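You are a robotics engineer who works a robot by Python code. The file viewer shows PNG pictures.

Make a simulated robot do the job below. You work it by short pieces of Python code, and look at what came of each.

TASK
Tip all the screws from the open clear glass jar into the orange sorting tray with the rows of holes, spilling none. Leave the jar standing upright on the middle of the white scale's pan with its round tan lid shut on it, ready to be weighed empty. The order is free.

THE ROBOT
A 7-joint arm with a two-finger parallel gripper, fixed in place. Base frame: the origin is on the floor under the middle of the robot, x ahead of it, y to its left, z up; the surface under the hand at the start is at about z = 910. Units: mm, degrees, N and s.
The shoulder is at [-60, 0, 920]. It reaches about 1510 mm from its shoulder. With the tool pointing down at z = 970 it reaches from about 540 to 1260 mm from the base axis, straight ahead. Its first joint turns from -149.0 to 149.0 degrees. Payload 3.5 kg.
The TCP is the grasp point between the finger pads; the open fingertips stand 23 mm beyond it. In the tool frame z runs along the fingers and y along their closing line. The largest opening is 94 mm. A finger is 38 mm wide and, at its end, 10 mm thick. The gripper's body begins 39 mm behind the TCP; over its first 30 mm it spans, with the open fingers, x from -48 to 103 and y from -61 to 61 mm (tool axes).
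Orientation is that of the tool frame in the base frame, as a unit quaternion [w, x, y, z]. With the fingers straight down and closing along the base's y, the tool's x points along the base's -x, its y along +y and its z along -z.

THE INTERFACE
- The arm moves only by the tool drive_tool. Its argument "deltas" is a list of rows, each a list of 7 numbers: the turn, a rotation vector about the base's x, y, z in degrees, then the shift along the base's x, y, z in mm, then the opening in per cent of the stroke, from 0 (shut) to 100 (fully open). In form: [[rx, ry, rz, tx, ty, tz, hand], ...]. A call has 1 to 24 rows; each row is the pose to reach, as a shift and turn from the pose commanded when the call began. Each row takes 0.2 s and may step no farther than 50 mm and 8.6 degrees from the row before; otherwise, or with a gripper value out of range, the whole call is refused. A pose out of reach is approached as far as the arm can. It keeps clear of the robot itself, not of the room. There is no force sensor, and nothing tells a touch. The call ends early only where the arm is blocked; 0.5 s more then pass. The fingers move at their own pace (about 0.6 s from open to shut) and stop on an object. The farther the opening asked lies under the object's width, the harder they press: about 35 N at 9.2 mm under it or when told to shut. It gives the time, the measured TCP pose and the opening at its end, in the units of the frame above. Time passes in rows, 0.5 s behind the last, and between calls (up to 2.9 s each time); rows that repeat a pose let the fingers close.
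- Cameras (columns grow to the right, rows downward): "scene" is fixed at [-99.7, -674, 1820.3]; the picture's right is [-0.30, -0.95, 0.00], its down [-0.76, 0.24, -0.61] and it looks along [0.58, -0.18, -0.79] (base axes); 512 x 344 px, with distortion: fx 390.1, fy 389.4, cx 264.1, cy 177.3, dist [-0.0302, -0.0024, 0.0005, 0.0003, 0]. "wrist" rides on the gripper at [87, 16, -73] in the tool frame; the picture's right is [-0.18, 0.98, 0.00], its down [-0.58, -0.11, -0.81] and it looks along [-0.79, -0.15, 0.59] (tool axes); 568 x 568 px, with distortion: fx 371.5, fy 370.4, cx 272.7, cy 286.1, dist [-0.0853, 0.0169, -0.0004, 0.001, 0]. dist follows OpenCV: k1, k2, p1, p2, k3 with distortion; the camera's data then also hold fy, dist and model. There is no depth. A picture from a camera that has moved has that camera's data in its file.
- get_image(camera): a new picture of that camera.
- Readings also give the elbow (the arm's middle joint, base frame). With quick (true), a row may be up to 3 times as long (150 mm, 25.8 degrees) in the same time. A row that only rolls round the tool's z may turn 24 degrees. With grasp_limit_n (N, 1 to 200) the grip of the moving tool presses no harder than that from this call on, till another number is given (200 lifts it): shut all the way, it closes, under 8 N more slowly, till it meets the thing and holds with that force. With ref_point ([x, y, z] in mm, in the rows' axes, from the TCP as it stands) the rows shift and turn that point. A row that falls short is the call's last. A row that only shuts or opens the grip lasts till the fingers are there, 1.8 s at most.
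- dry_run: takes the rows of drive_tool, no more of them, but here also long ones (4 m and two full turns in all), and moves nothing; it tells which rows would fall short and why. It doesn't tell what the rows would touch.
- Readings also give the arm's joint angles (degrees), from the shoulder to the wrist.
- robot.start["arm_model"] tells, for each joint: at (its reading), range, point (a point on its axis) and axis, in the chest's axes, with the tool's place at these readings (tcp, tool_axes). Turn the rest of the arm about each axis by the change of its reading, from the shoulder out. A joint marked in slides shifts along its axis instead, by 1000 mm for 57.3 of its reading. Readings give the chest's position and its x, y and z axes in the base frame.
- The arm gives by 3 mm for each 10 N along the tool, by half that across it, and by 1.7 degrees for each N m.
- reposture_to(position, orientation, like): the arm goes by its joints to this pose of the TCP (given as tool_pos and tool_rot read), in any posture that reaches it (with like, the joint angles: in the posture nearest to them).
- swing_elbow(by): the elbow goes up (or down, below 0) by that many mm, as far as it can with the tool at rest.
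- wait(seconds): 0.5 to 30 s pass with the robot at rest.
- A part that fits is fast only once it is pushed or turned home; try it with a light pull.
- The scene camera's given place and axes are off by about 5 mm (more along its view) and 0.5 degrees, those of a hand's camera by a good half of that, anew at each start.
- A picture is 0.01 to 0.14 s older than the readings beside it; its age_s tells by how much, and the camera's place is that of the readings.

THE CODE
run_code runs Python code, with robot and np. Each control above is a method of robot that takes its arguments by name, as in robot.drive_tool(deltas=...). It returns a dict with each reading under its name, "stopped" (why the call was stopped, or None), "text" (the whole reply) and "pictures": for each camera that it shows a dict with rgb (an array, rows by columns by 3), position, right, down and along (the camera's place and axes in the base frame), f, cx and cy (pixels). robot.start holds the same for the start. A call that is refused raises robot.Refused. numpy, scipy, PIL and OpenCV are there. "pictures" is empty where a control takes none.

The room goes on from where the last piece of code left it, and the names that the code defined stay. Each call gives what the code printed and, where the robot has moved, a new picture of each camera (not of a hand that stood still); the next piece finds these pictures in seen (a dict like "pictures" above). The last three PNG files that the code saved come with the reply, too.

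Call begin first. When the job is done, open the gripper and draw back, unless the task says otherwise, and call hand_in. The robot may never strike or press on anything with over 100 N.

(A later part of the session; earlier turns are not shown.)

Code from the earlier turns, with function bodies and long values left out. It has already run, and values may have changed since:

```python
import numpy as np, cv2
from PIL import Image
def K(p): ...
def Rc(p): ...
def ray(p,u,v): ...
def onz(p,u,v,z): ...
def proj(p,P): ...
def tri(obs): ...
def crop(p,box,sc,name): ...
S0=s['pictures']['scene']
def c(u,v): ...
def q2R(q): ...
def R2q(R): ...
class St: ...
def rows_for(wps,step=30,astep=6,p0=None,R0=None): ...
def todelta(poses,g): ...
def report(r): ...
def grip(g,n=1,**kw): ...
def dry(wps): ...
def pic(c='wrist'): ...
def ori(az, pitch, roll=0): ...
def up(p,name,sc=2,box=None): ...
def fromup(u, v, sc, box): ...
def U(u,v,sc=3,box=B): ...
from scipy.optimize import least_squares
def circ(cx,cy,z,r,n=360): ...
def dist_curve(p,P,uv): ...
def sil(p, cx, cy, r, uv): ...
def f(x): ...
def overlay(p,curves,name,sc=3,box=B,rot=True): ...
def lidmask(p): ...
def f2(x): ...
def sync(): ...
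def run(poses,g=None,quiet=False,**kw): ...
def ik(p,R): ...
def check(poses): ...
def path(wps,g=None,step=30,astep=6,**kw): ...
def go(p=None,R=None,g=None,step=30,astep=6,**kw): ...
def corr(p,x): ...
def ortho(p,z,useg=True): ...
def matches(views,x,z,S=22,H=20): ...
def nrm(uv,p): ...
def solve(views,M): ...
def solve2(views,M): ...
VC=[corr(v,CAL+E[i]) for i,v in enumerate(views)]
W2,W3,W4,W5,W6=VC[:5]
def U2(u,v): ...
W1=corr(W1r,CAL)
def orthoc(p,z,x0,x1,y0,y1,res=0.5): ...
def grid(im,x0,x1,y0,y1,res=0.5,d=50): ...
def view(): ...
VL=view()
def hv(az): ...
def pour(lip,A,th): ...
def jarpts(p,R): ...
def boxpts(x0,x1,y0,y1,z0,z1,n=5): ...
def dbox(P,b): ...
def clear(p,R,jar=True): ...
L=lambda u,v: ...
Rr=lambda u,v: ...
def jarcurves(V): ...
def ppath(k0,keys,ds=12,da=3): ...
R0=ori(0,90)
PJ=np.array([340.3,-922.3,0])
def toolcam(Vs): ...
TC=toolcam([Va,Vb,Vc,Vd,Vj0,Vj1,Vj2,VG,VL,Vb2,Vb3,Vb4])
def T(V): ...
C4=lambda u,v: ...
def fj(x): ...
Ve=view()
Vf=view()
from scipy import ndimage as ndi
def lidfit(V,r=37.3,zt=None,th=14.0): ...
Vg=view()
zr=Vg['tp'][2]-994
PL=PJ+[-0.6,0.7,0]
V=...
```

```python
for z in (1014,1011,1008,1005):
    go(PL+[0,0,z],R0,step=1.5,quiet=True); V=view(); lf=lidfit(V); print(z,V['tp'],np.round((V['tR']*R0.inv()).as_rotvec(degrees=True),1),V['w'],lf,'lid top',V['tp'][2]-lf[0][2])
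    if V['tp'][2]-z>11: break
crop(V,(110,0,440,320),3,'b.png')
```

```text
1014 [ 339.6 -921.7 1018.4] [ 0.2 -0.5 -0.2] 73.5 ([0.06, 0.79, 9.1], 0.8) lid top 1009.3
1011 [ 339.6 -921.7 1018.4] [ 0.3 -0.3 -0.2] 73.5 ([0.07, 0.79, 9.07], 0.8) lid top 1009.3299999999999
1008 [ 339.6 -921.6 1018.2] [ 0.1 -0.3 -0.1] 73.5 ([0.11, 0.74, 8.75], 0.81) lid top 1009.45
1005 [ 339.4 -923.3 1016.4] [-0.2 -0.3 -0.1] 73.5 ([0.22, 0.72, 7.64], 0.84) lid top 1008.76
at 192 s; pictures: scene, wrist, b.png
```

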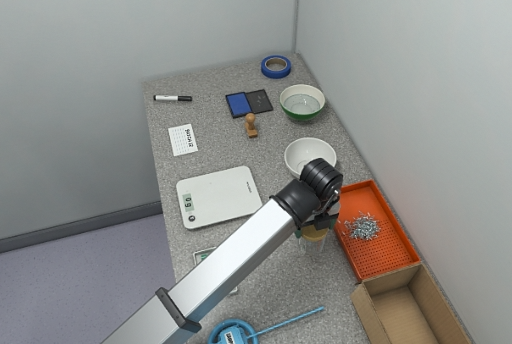

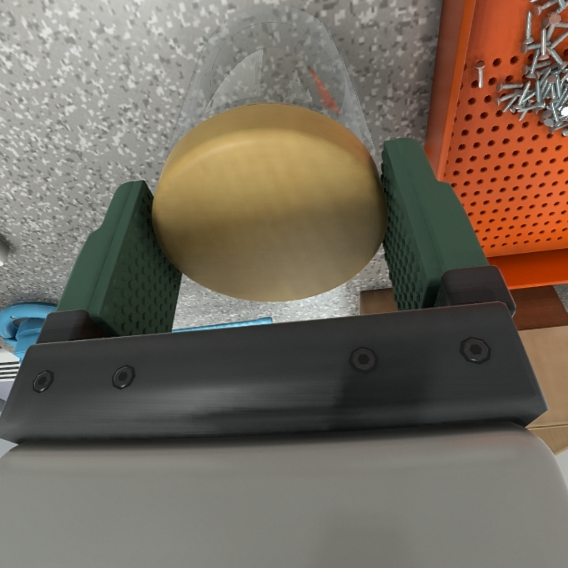

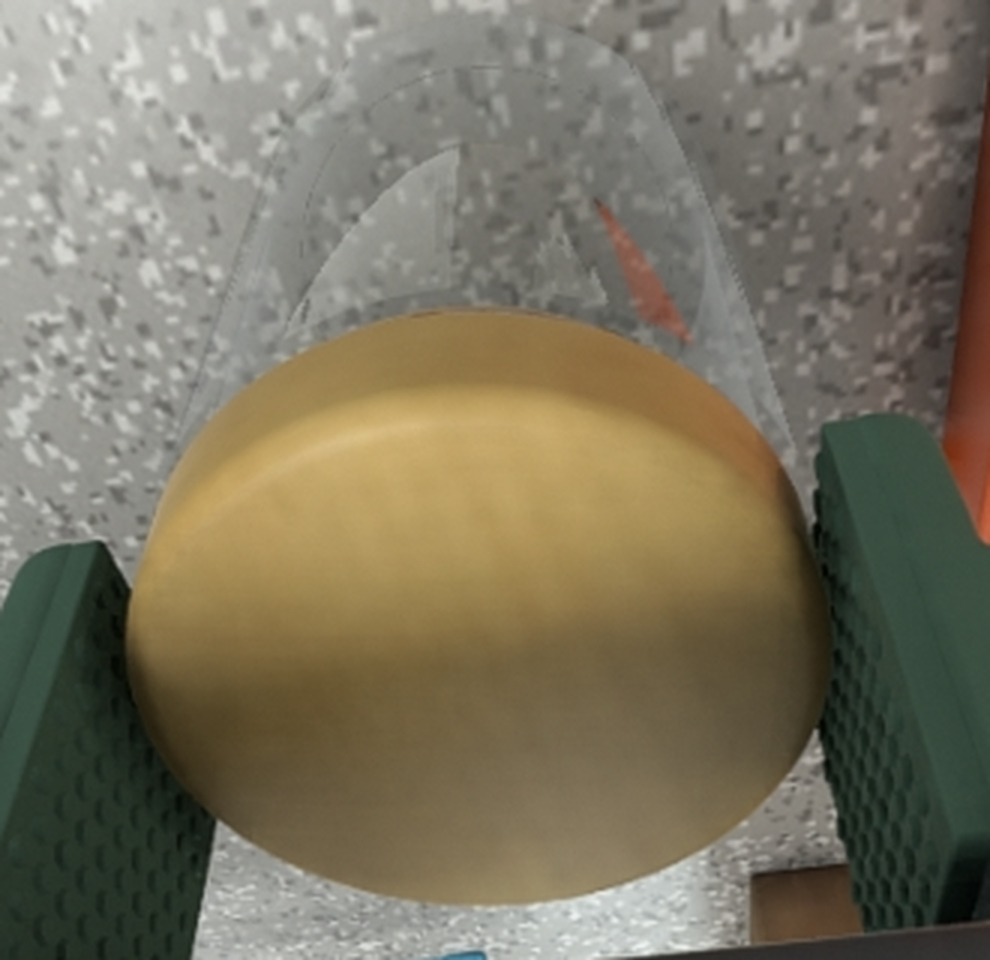

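```python
go(PL+[0,0,1016.5],R0,step=3); grip(100,4)
go(PL+[0,0,1023],R0,step=3); robot.wait(seconds=0.5)
grip(0,1,grasp_limit_n=25); grip(0,3); Vh=view(); print(lidfit(Vh))
go(PL+[0,0,1029],R0,step=1.5); Vi=view(); print(lidfit(Vi))
a=np.hstack([Vh['rgb'][0:220,130:420],Vi['rgb'][0:220,130:420]]); Image.fromarray(a).resize((1740,660),Image.LANCZOS).save('a.png')
```

```text
t 193.2 pos [339.7, -923.8, 1016.6] err [ 0.  -2.2  0.1] rerr [ 0.1 -0.5 -0.2] w 73.5 J [66.6, 105.1, 14.3, 14.4, 0.3, -104.9, 113.7] stopped None
t 194.6 pos [339.6, -923.5, 1017.0] err [-0.1 -1.9  0.5] rerr [ 0.1 -0.2 -0.2] w 93.6 J [66.5, 105.1, 14.3, 14.4, 0.1, -105.0, 113.7] stopped None
t 195.5 pos [340.9, -924.2, 1023.3] err [ 1.2 -2.6  0.3] rerr [ 0.1 -0.2 -0.2] w 93.6 J [66.5, 105.4, 14.4, 14.4, 0.1, -105.3, 113.7] stopped None
t 197.2 pos [340.8, -923.7, 1023.6] err [ 1.1 -2.1  0.6] rerr [ 0.2 -0.1 -0.2] w 73.7 J [66.5, 105.4, 14.4, 14.4, 0.3, -105.5, 113.8] stopped None
t 197.9 pos [340.8, -923.7, 1023.6] err [ 1.1 -2.1  0.6] rerr [ 0.2 -0.2 -0.2] w 73.7 J [66.5, 105.4, 14.4, 14.4, 0.3, -105.4, 113.8] stopped None
([0.78, 0.93, 14.17], 6.25)
t 199.5 pos [340.4, -923.4, 1028.2] err [ 0.7 -1.8 -0.8] rerr [ 0.2 -0.2 -0.2] w 73.7 J [66.6, 105.7, 14.4, 14.5, 0.3, -105.7, 113.7] stopped None
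([0.81, 0.9, 14.17], 6.12)
at 200 s; pictures: scene, wrist, a.png
```

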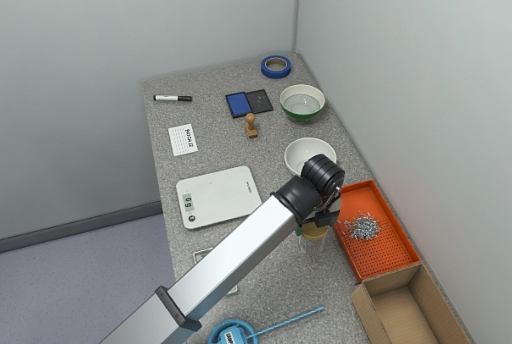

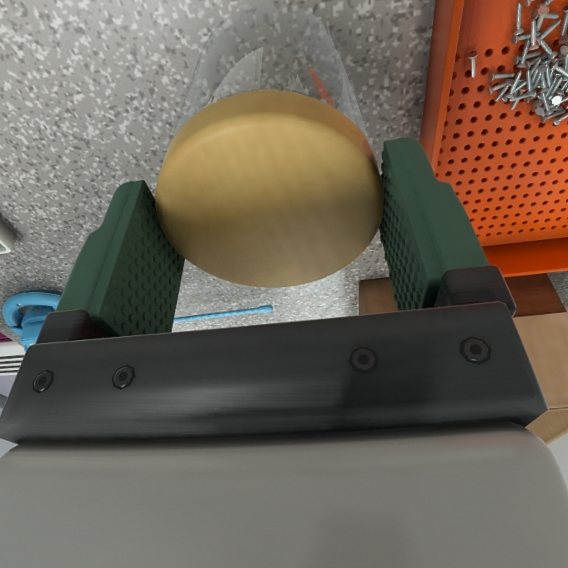

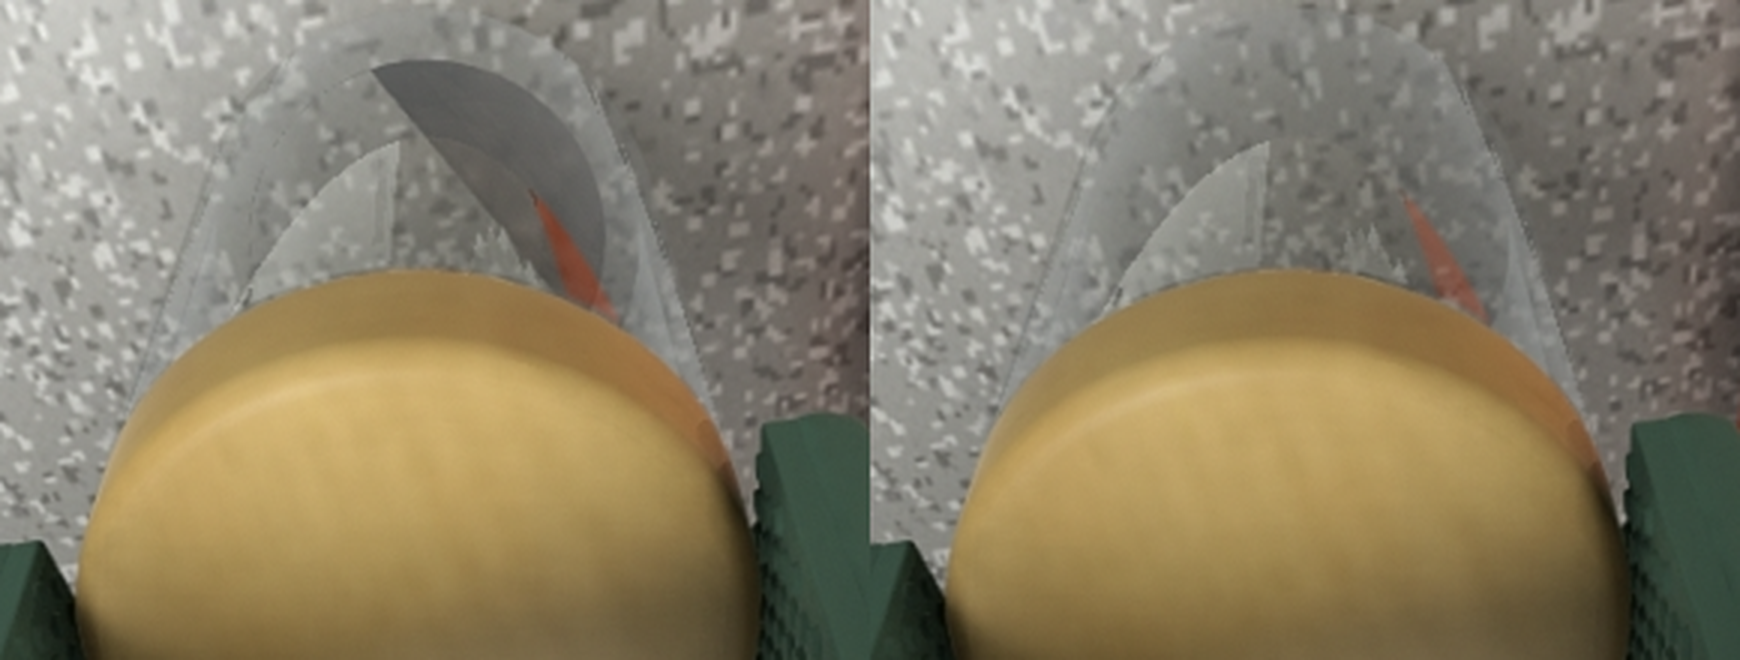

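```python
go(PL+[0,0,1022],R0,step=1.5); grip(100,4)
go(PL+[0,0,990],R0,step=8); robot.wait(seconds=0.5)
grip(0,1,grasp_limit_n=30); grip(0,4); Vk=view()
bx2=(525,580,-830,-808)
hp=lambda a:(cv2.GaussianBlur(a,(0,0),1)-cv2.GaussianBlur(a,(0,0),6)).ravel()
for z in range(922,937):
    ims=[hp(orthoc(p,z,*bx2)[...,1].astype(float)) for p in (W1,VC[12],W2,VC[13])]
    print(z,np.round(np.corrcoef(ims)[0,1:],2).tolist())
```

```text
t 201.2 pos [339.9, -923.2, 1024.2] err [ 0.2 -1.6  2.2] rerr [ 0.2 -0.2 -0.2] w 73.7 J [66.6, 105.4, 14.4, 14.5, 0.3, -105.4, 113.7] stopped None
t 202.6 pos [340.5, -924.5, 1021.5] err [ 0.8 -2.9 -0.5] rerr [ 0.2 -0.2 -0.2] w 93.6 J [66.6, 105.4, 14.3, 14.4, 0.3, -105.4, 113.7] stopped None
t 204.0 pos [338.8, -923.1, 990.3] err [-0.9 -1.5  0.3] rerr [ 0.2 -0.2 -0.2] w 93.6 J [66.6, 103.6, 14.1, 14.2, 0.3, -103.7, 113.7] stopped None
t 206.0 pos [339.1, -923.6, 990.2] err [-0.6 -2.   0.2] rerr [ 0.1 -0.1 -0.3] w 74.7 J [66.5, 103.6, 14.1, 14.2, 0.2, -103.6, 113.8] stopped None
t 206.9 pos [339.0, -923.6, 990.2] err [-0.7 -2.   0.2] rerr [ 0.1 -0.1 -0.1] w 74.7 J [66.5, 103.6, 14.1, 14.2, 0.2, -103.6, 113.7] stopped None
922 [-0.03, 0.08, -0.28]
923 [0.02, 0.1, -0.21]
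924 [0.06, 0.12, -0.13]
925 [0.11, 0.17, -0.05]
926 [0.19, 0.27, 0.08]
927 [0.36, 0.41, 0.29]
928 [0.6, 0.58, 0.57]
929 [0.79, 0.72, 0.82]
930 [0.82, 0.77, 0.89]
931 [0.69, 0.72, 0.74]
932 [0.54, 0.63, 0.48]
933 [0.46, 0.55, 0.25]
934 [0.42, 0.51, 0.09]
935 [0.38, 0.49, -0.01]
936 [0.29, 0.46, -0.06]
at 207 s; pictures: scene, wrist
```

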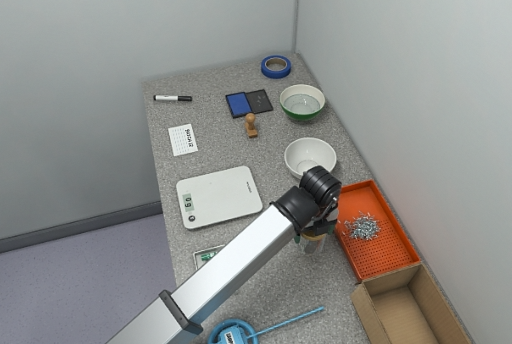

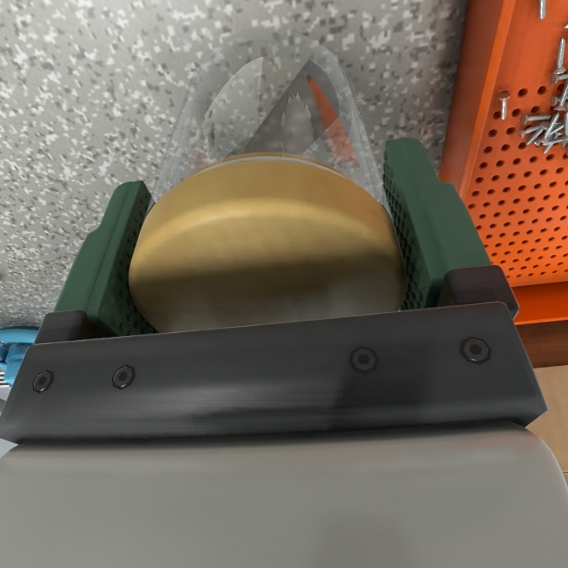

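```python
PS=np.array([550,-735,0])
path([(PL+[0,0,1000],R0)],step=4)
path([(PL+[0,0,1050],R0),(PS+[0,0,1050],R0),(PS+[0,0,1020],R0)],step=18)
V=view(); bx=(430,670,-870,-590)
Image.fromarray(np.hstack([grid(orthoc(V,929.7,*bx),*bx),grid(orthoc(W1,929.7,*bx),*bx)])).save('a.png')
```

```text
t 208.6 pos [339.2, -922.5, 1001.5] err [-0.5 -0.9  1.5] rerr [ 0.1 -0.1 -0.2] w 74.7 J [66.5, 104.2, 14.2, 14.3, 0.2, -104.3, 113.8] stopped None
t 213.4 pos [549.8, -735.7, 1018.9] err [-0.2 -0.7 -1.1] rerr [ 0.1 -0.1 -0.2] w 74.7 J [50.3, 106.0, 13.0, 13.0, 0.2, -105.9, 130.0] stopped None
at 214 s; pictures: scene, wrist, a.png
```

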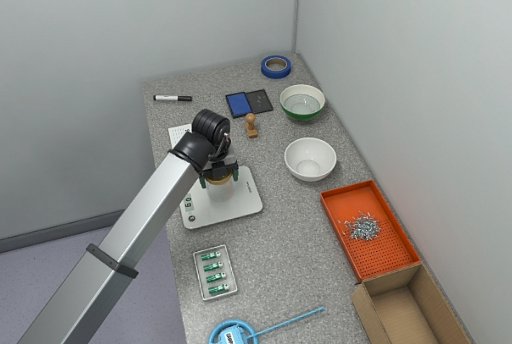

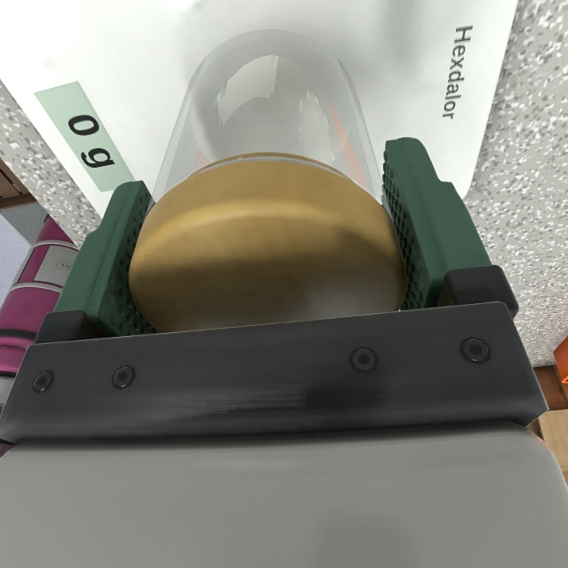

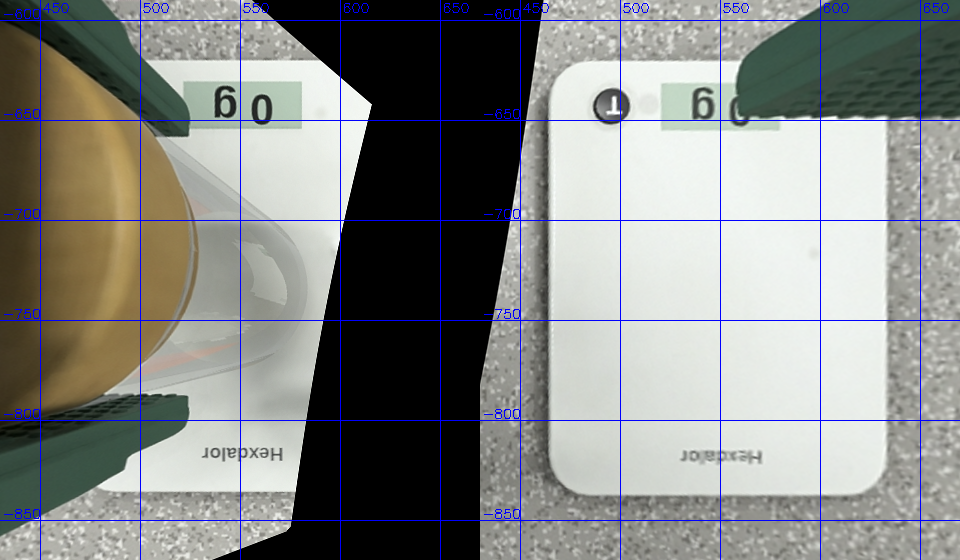

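```python
ims=[]
for z in (1012,1010,1008.7):
    go(PS+[0,0,z],R0,step=1.5); V=view(); ims.append(V['rgb'][60:230,0:170])
Image.fromarray(np.hstack(ims)).resize((1020,340),Image.LANCZOS).save('a.png')
```

```text
t 215.5 pos [549.5, -735.8, 1012.2] err [-0.5 -0.8  0.2] rerr [ 0.1 -0.1 -0.2] w 74.7 J [50.3, 105.5, 12.9, 13.0, 0.2, -105.5, 130.0] stopped None
t 216.5 pos [550.4, -737.3, 1010.9] err [ 0.4 -2.3  0.9] rerr [ 0.1 -0.1 -0.2] w 74.7 J [50.3, 105.5, 12.9, 13.0, 0.2, -105.5, 130.0] stopped None
t 217.4 pos [549.8, -736.8, 1008.1] err [-0.2 -1.8 -0.6] rerr [ 0.1 -0.1 -0.2] w 74.7 J [50.4, 105.4, 12.9, 13.0, 0.2, -105.4, 130.0] stopped None
at 218 s; pictures: scene, wrist, a.png
```

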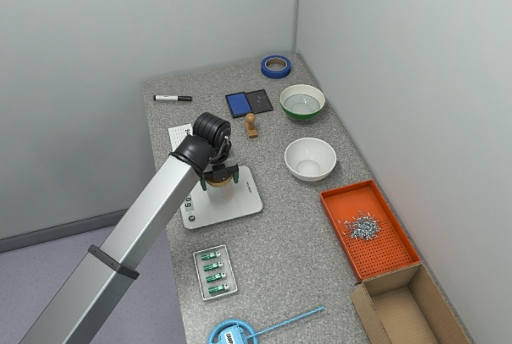

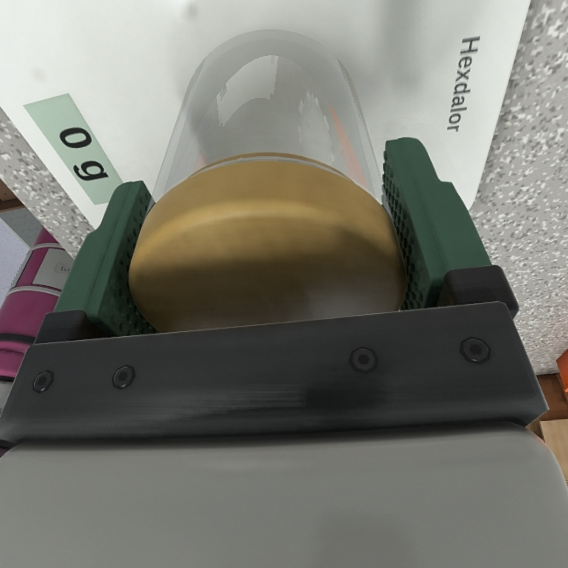

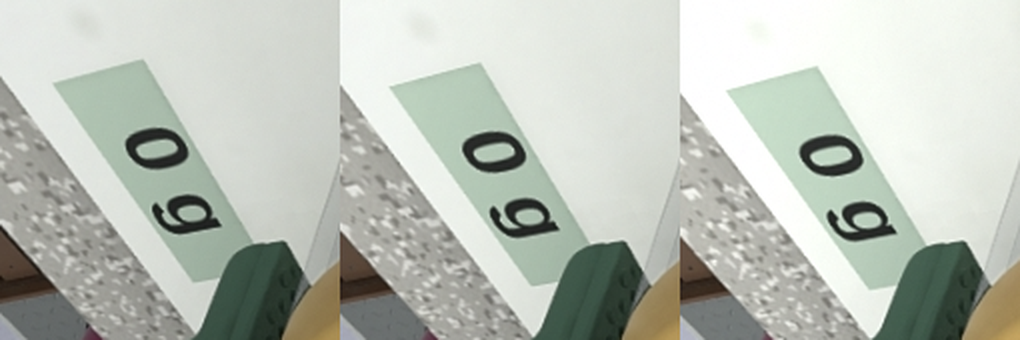

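```python
ims=[]
for z in (1007.7,1006.7):
    go(PS+[0,0,z],R0,step=1.5); V=view(); ims.append(V['rgb'][60:230,0:170])
Image.fromarray(np.hstack(ims)).resize((680,340),Image.LANCZOS).save('a.png')
```

```text
t 218.4 pos [550.8, -736.7, 1008.5] err [ 0.8 -1.7  0.8] rerr [ 0.1 -0.1 -0.2] w 74.7 J [50.3, 105.3, 12.9, 13.0, 0.2, -105.3, 130.0] stopped None
t 219.2 pos [550.7, -736.8, 1008.5] err [ 0.7 -1.8  1.8] rerr [ 0.1 -0.1 -0.2] w 74.7 J [50.3, 105.3, 12.9, 13.0, 0.2, -105.3, 130.0] stopped None
at 220 s; pictures: scene, wrist, a.png
```

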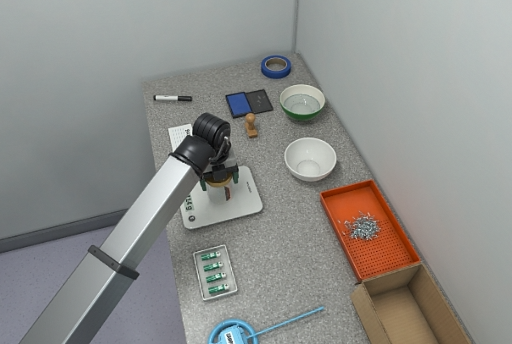

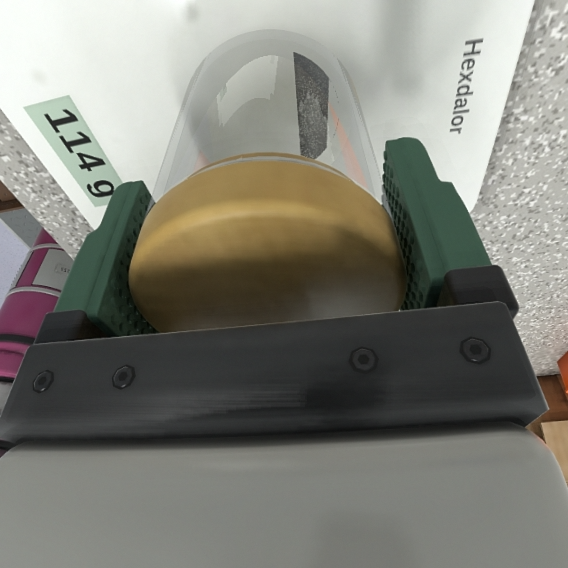

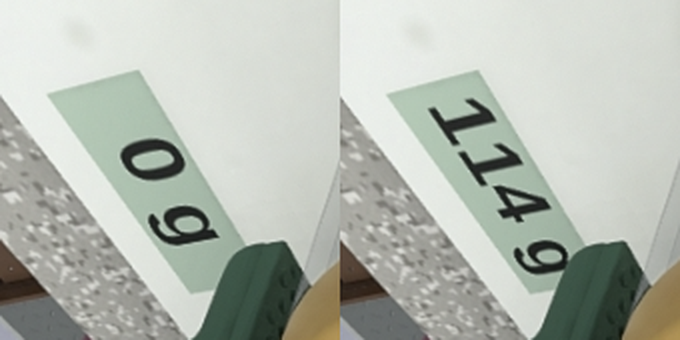

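```python
grip(100,5); go(PS+[0,0,1090],R0,step=12); V=view(); Image.fromarray(V['rgb']).save('a.png')
Rs_=ori(-90,58,180)
ps=[((550,-640,1110),ori(60,90)),((550,-620,1100),Rs_),((550,-615,1045),Rs_)]
for p,R in rows_for(ps,40,15): print(clear(p,R,False))
print(check(rows_for(ps)))
```

```text
t 221.1 pos [550.4, -735.7, 1006.8] err [ 0.4 -0.7  0.1] rerr [ 0.1 -0.1 -0.2] w 93.8 J [50.3, 105.3, 12.9, 13.0, 0.3, -105.3, 130.0] stopped None
t 222.9 pos [549.4, -735.9, 1089.6] err [-0.6 -0.9 -0.4] rerr [ 0.1 -0.1 -0.2] w 93.8 J [50.3, 109.8, 13.6, 13.7, 0.3, -109.8, 130.0] stopped None
p=[ 550.  -711.2 1095. ] J=[   0.  -110.4  115.6] body:scale 144, cam:scale 217, boom:batt 217, wr:scale 239
p=[ 550.  -687.5 1100. ] J=[   0.  -111.   101.6] body:scale 149, cam:scale 222, boom:batt 228, wr:scale 244
p=[ 550.  -663.8 1105. ] J=[   0.  -111.7   87.6] body:scale 154, cam:scale 227, boom:bench 239, wr:scale 249
p=[ 550. -640. 1110.] J=[   0.  -112.3   73.6] body:scale 159, cam:scale 232, boom:bench 250, wr:scale 254
p=[ 550.  -633.3 1106.7] J=[  -9.3 -106.2   62.8] body:scale 152, cam:scale 221, boom:bench 260, wr:scale 249
p=[ 550.  -626.7 1103.3] J=[-17.1 -98.6  53.2] body:scale 146, cam:scale 209, boom:bench 266, wr:scale 241
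p=[ 550. -620. 1100.] J=[-23.6 -89.8  44.4] body:scale 142, cam:bench 195, boom:bench 269, wr:scale 233
p=[ 550.  -617.5 1072.5] J=[-23.7 -88.3  45.2] body:scale 115, cam:bench 172, boom:bench 251, wr:scale 207
p=[ 550. -615. 1045.] J=[-23.7 -86.8  46. ] body:scale 88, cam:bench 150, boom:scale 230, wr:scale 181
True
at 223 s; pictures: scene, wrist, a.png
```

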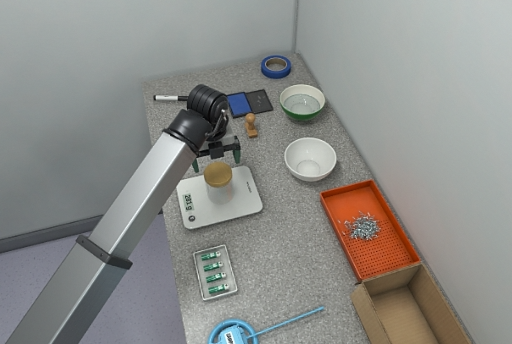

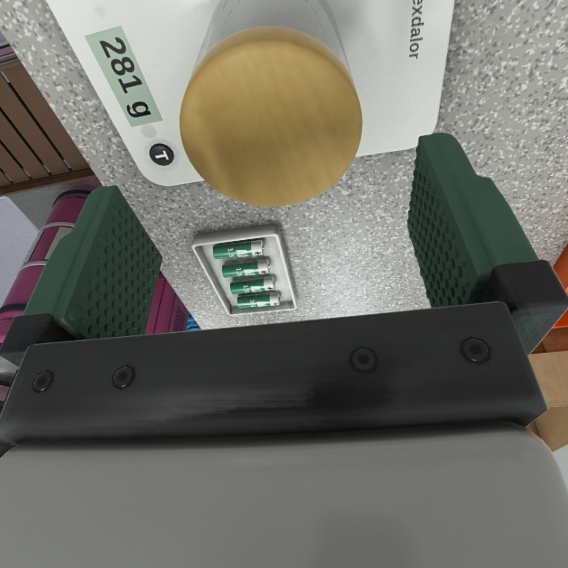

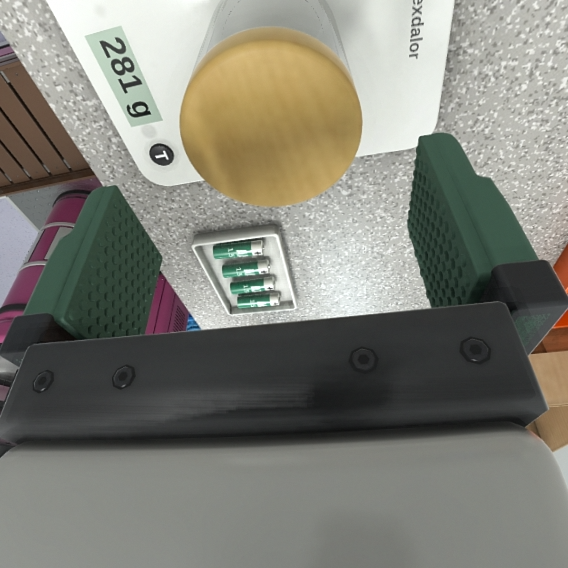

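```python
path(ps); V=view(); up(V,'a.png',3,(100,0,460,330)); Vside=V
path([((550,-620,1110),Rs_),((420,-800,1130),ori(-90,70,180)),((345,-1010,1110),ori(-90,92,180))])
V=view(); up(V,'b.png',2,(0,0,568,350))
path([((340,-1085,1120),ori(45,90)),((300,-1085,1120),R0)])
V=view(); up(V,'c.png',2,(0,0,568,350))
```

```text
t 227.9 pos [550.0, -615.7, 1045.4] err [ 0.  -0.7  0.4] rerr [-0.2 -0.2 -0. ] w 93.8 J [40.6, 108.7, 8.8, 8.9, -23.7, -86.7, 46.2] stopped None
t 232.6 pos [344.8, -1011.4, 1111.0] err [-0.2 -1.4  1. ] rerr [0.2 0.1 0. ] w 93.8 J [68.2, 108.4, 17.5, 17.6, 0.7, -110.4, 22.0] stopped None
t 236.8 pos [298.9, -1086.6, 1119.9] err [-1.1 -1.6 -0.1] rerr [ 0.2  0.  -0.1] w 93.8 J [71.6, 108.1, 19.0, 19.0, 0.0, -108.2, 108.5] stopped None
at 237 s; pictures: scene, wrist, a.png, b.png, c.png
```

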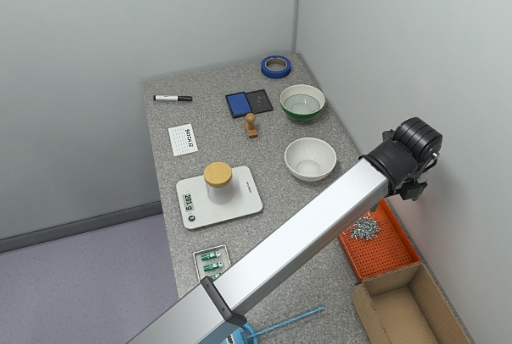

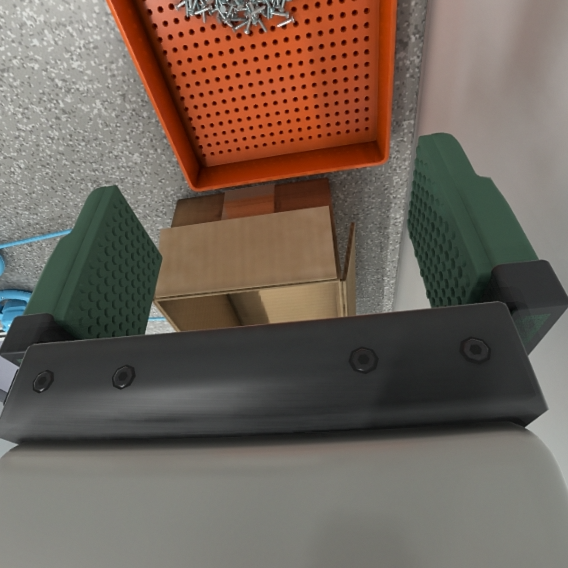

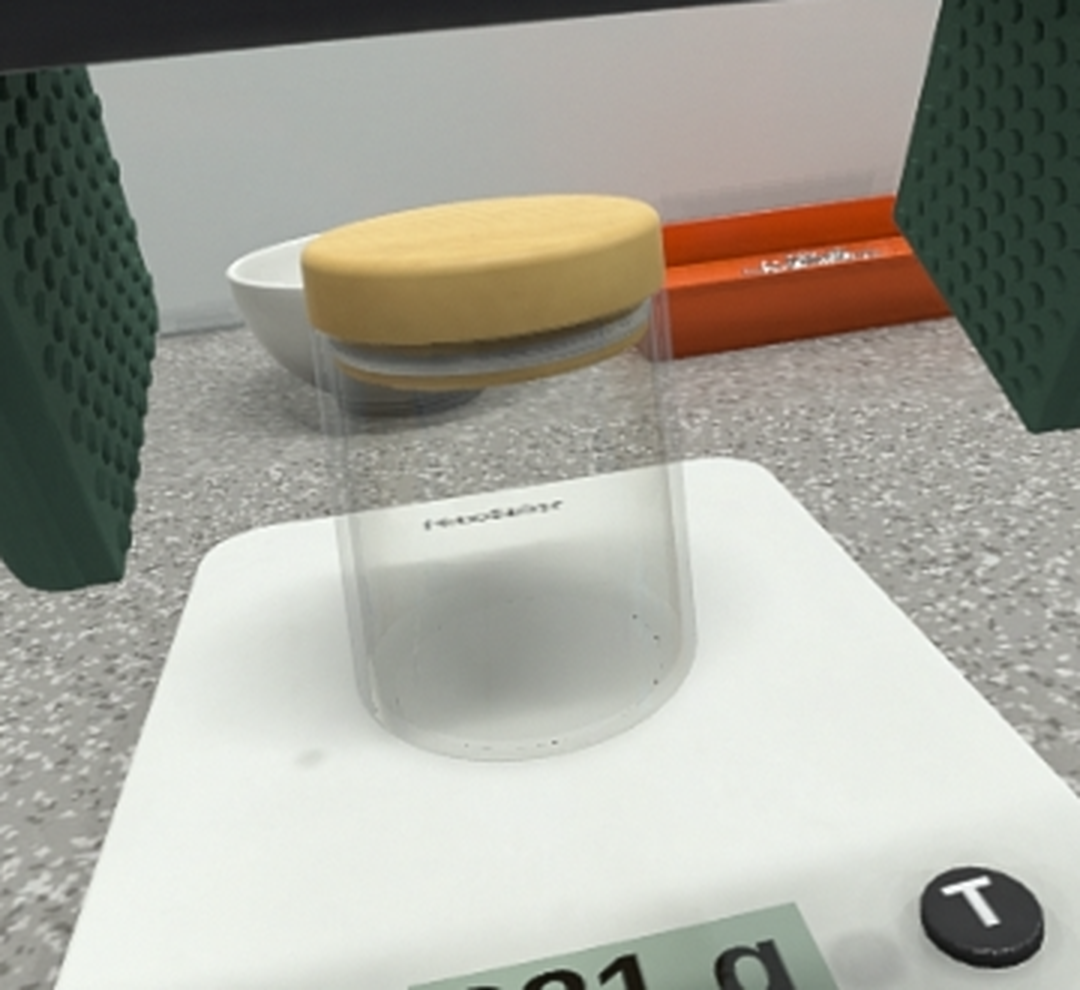

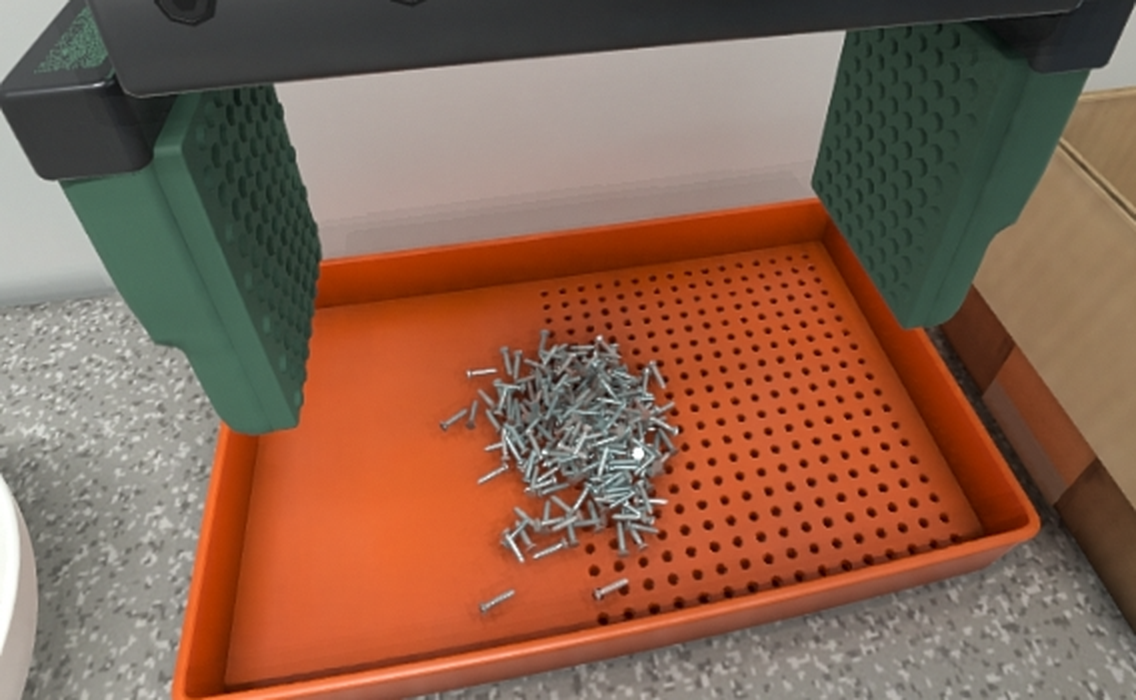

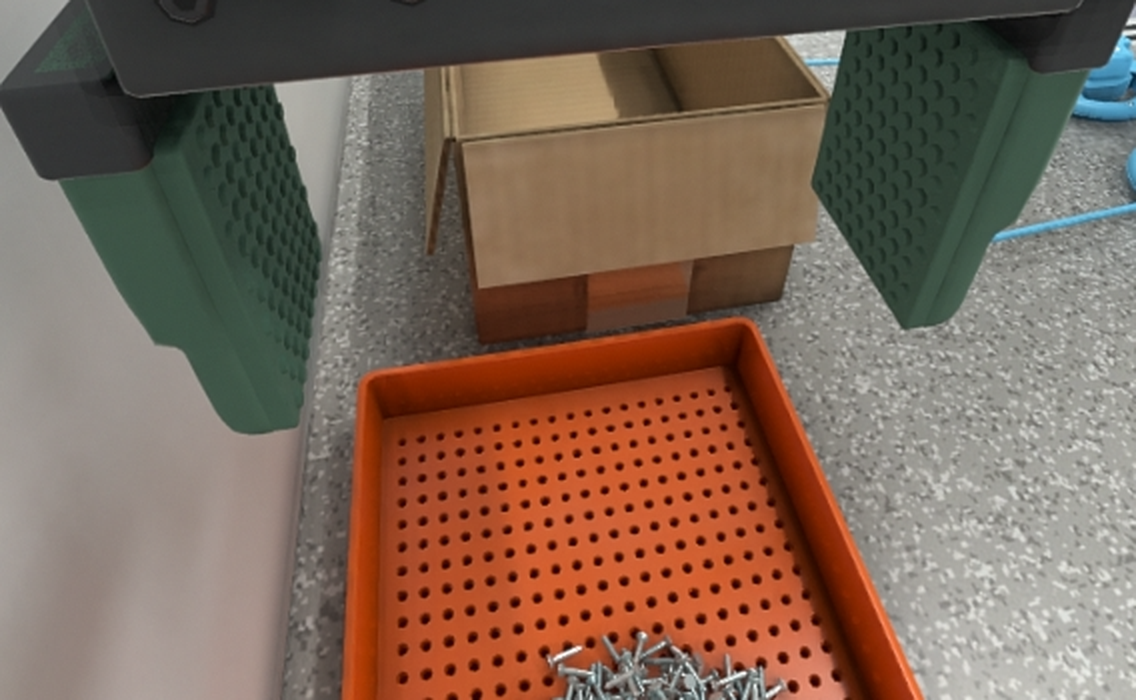

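```python
path([((380,-950,1150),R0),((600,-800,1190),R0),((815,-733,1225),R0)])
robot.wait(seconds=2); S2=pic('scene')
a=np.hstack([S0['rgb'][40:344,130:480],S2['rgb'][40:344,130:480]]); Image.fromarray(a).resize((1750,760),Image.LANCZOS).save('a.png')
print(proj(S2,[550,-736,1028]), lidfit)
```

```text
t 242.7 pos [815.7, -734.3, 1225.4] err [ 0.7 -1.3  0.4] rerr [0.2 0.  0. ] w 93.8 J [40.0, 112.8, 20.0, 20.0, 0.1, -112.8, 140.1] stopped None
[[212.9 168.9]] <function lidfit at 0x7ffa060aae80>
at 245 s; pictures: scene, wrist, a.png
```

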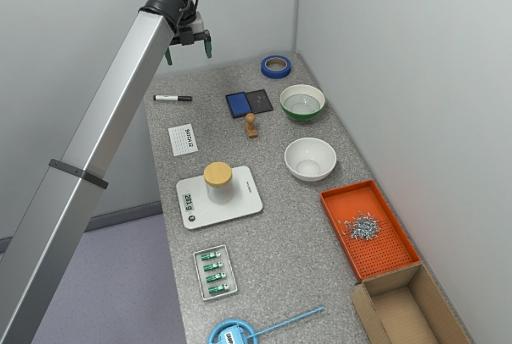

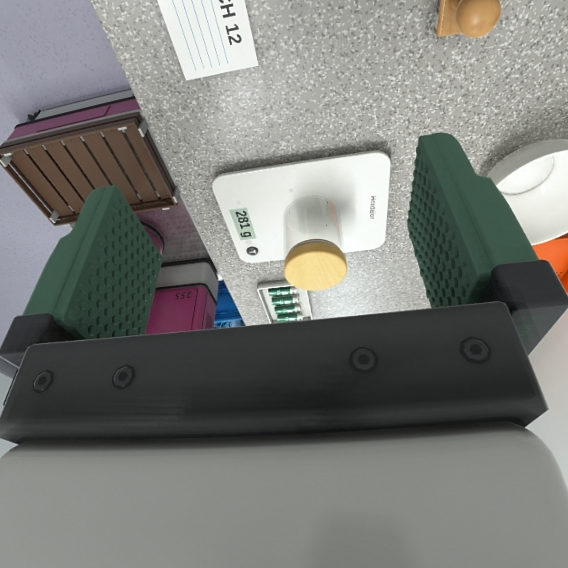

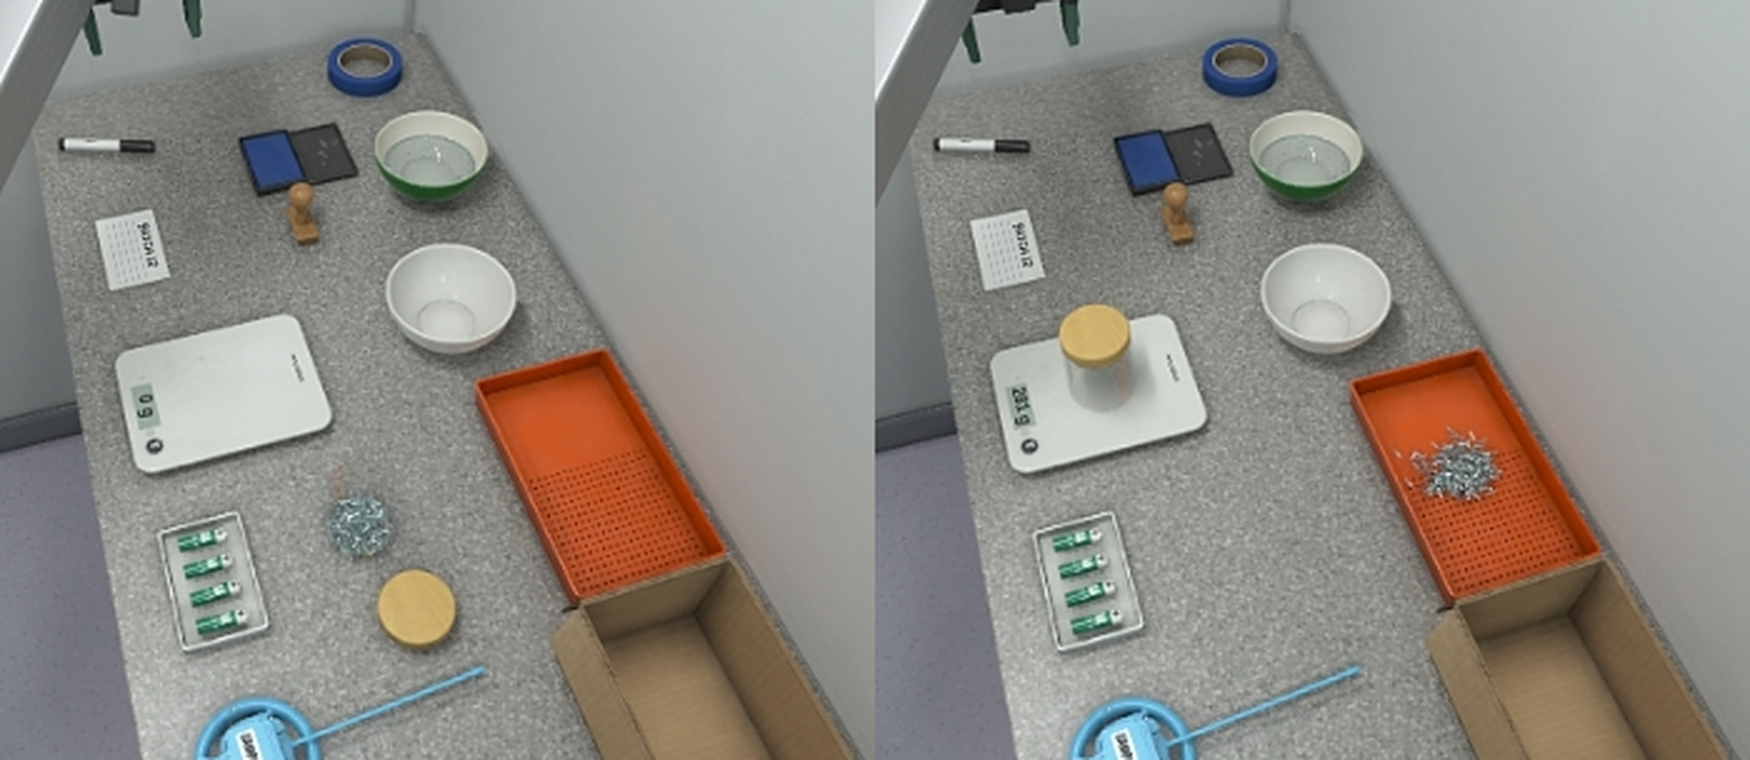

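Request:
hand_in()

```text
Handed in.
```

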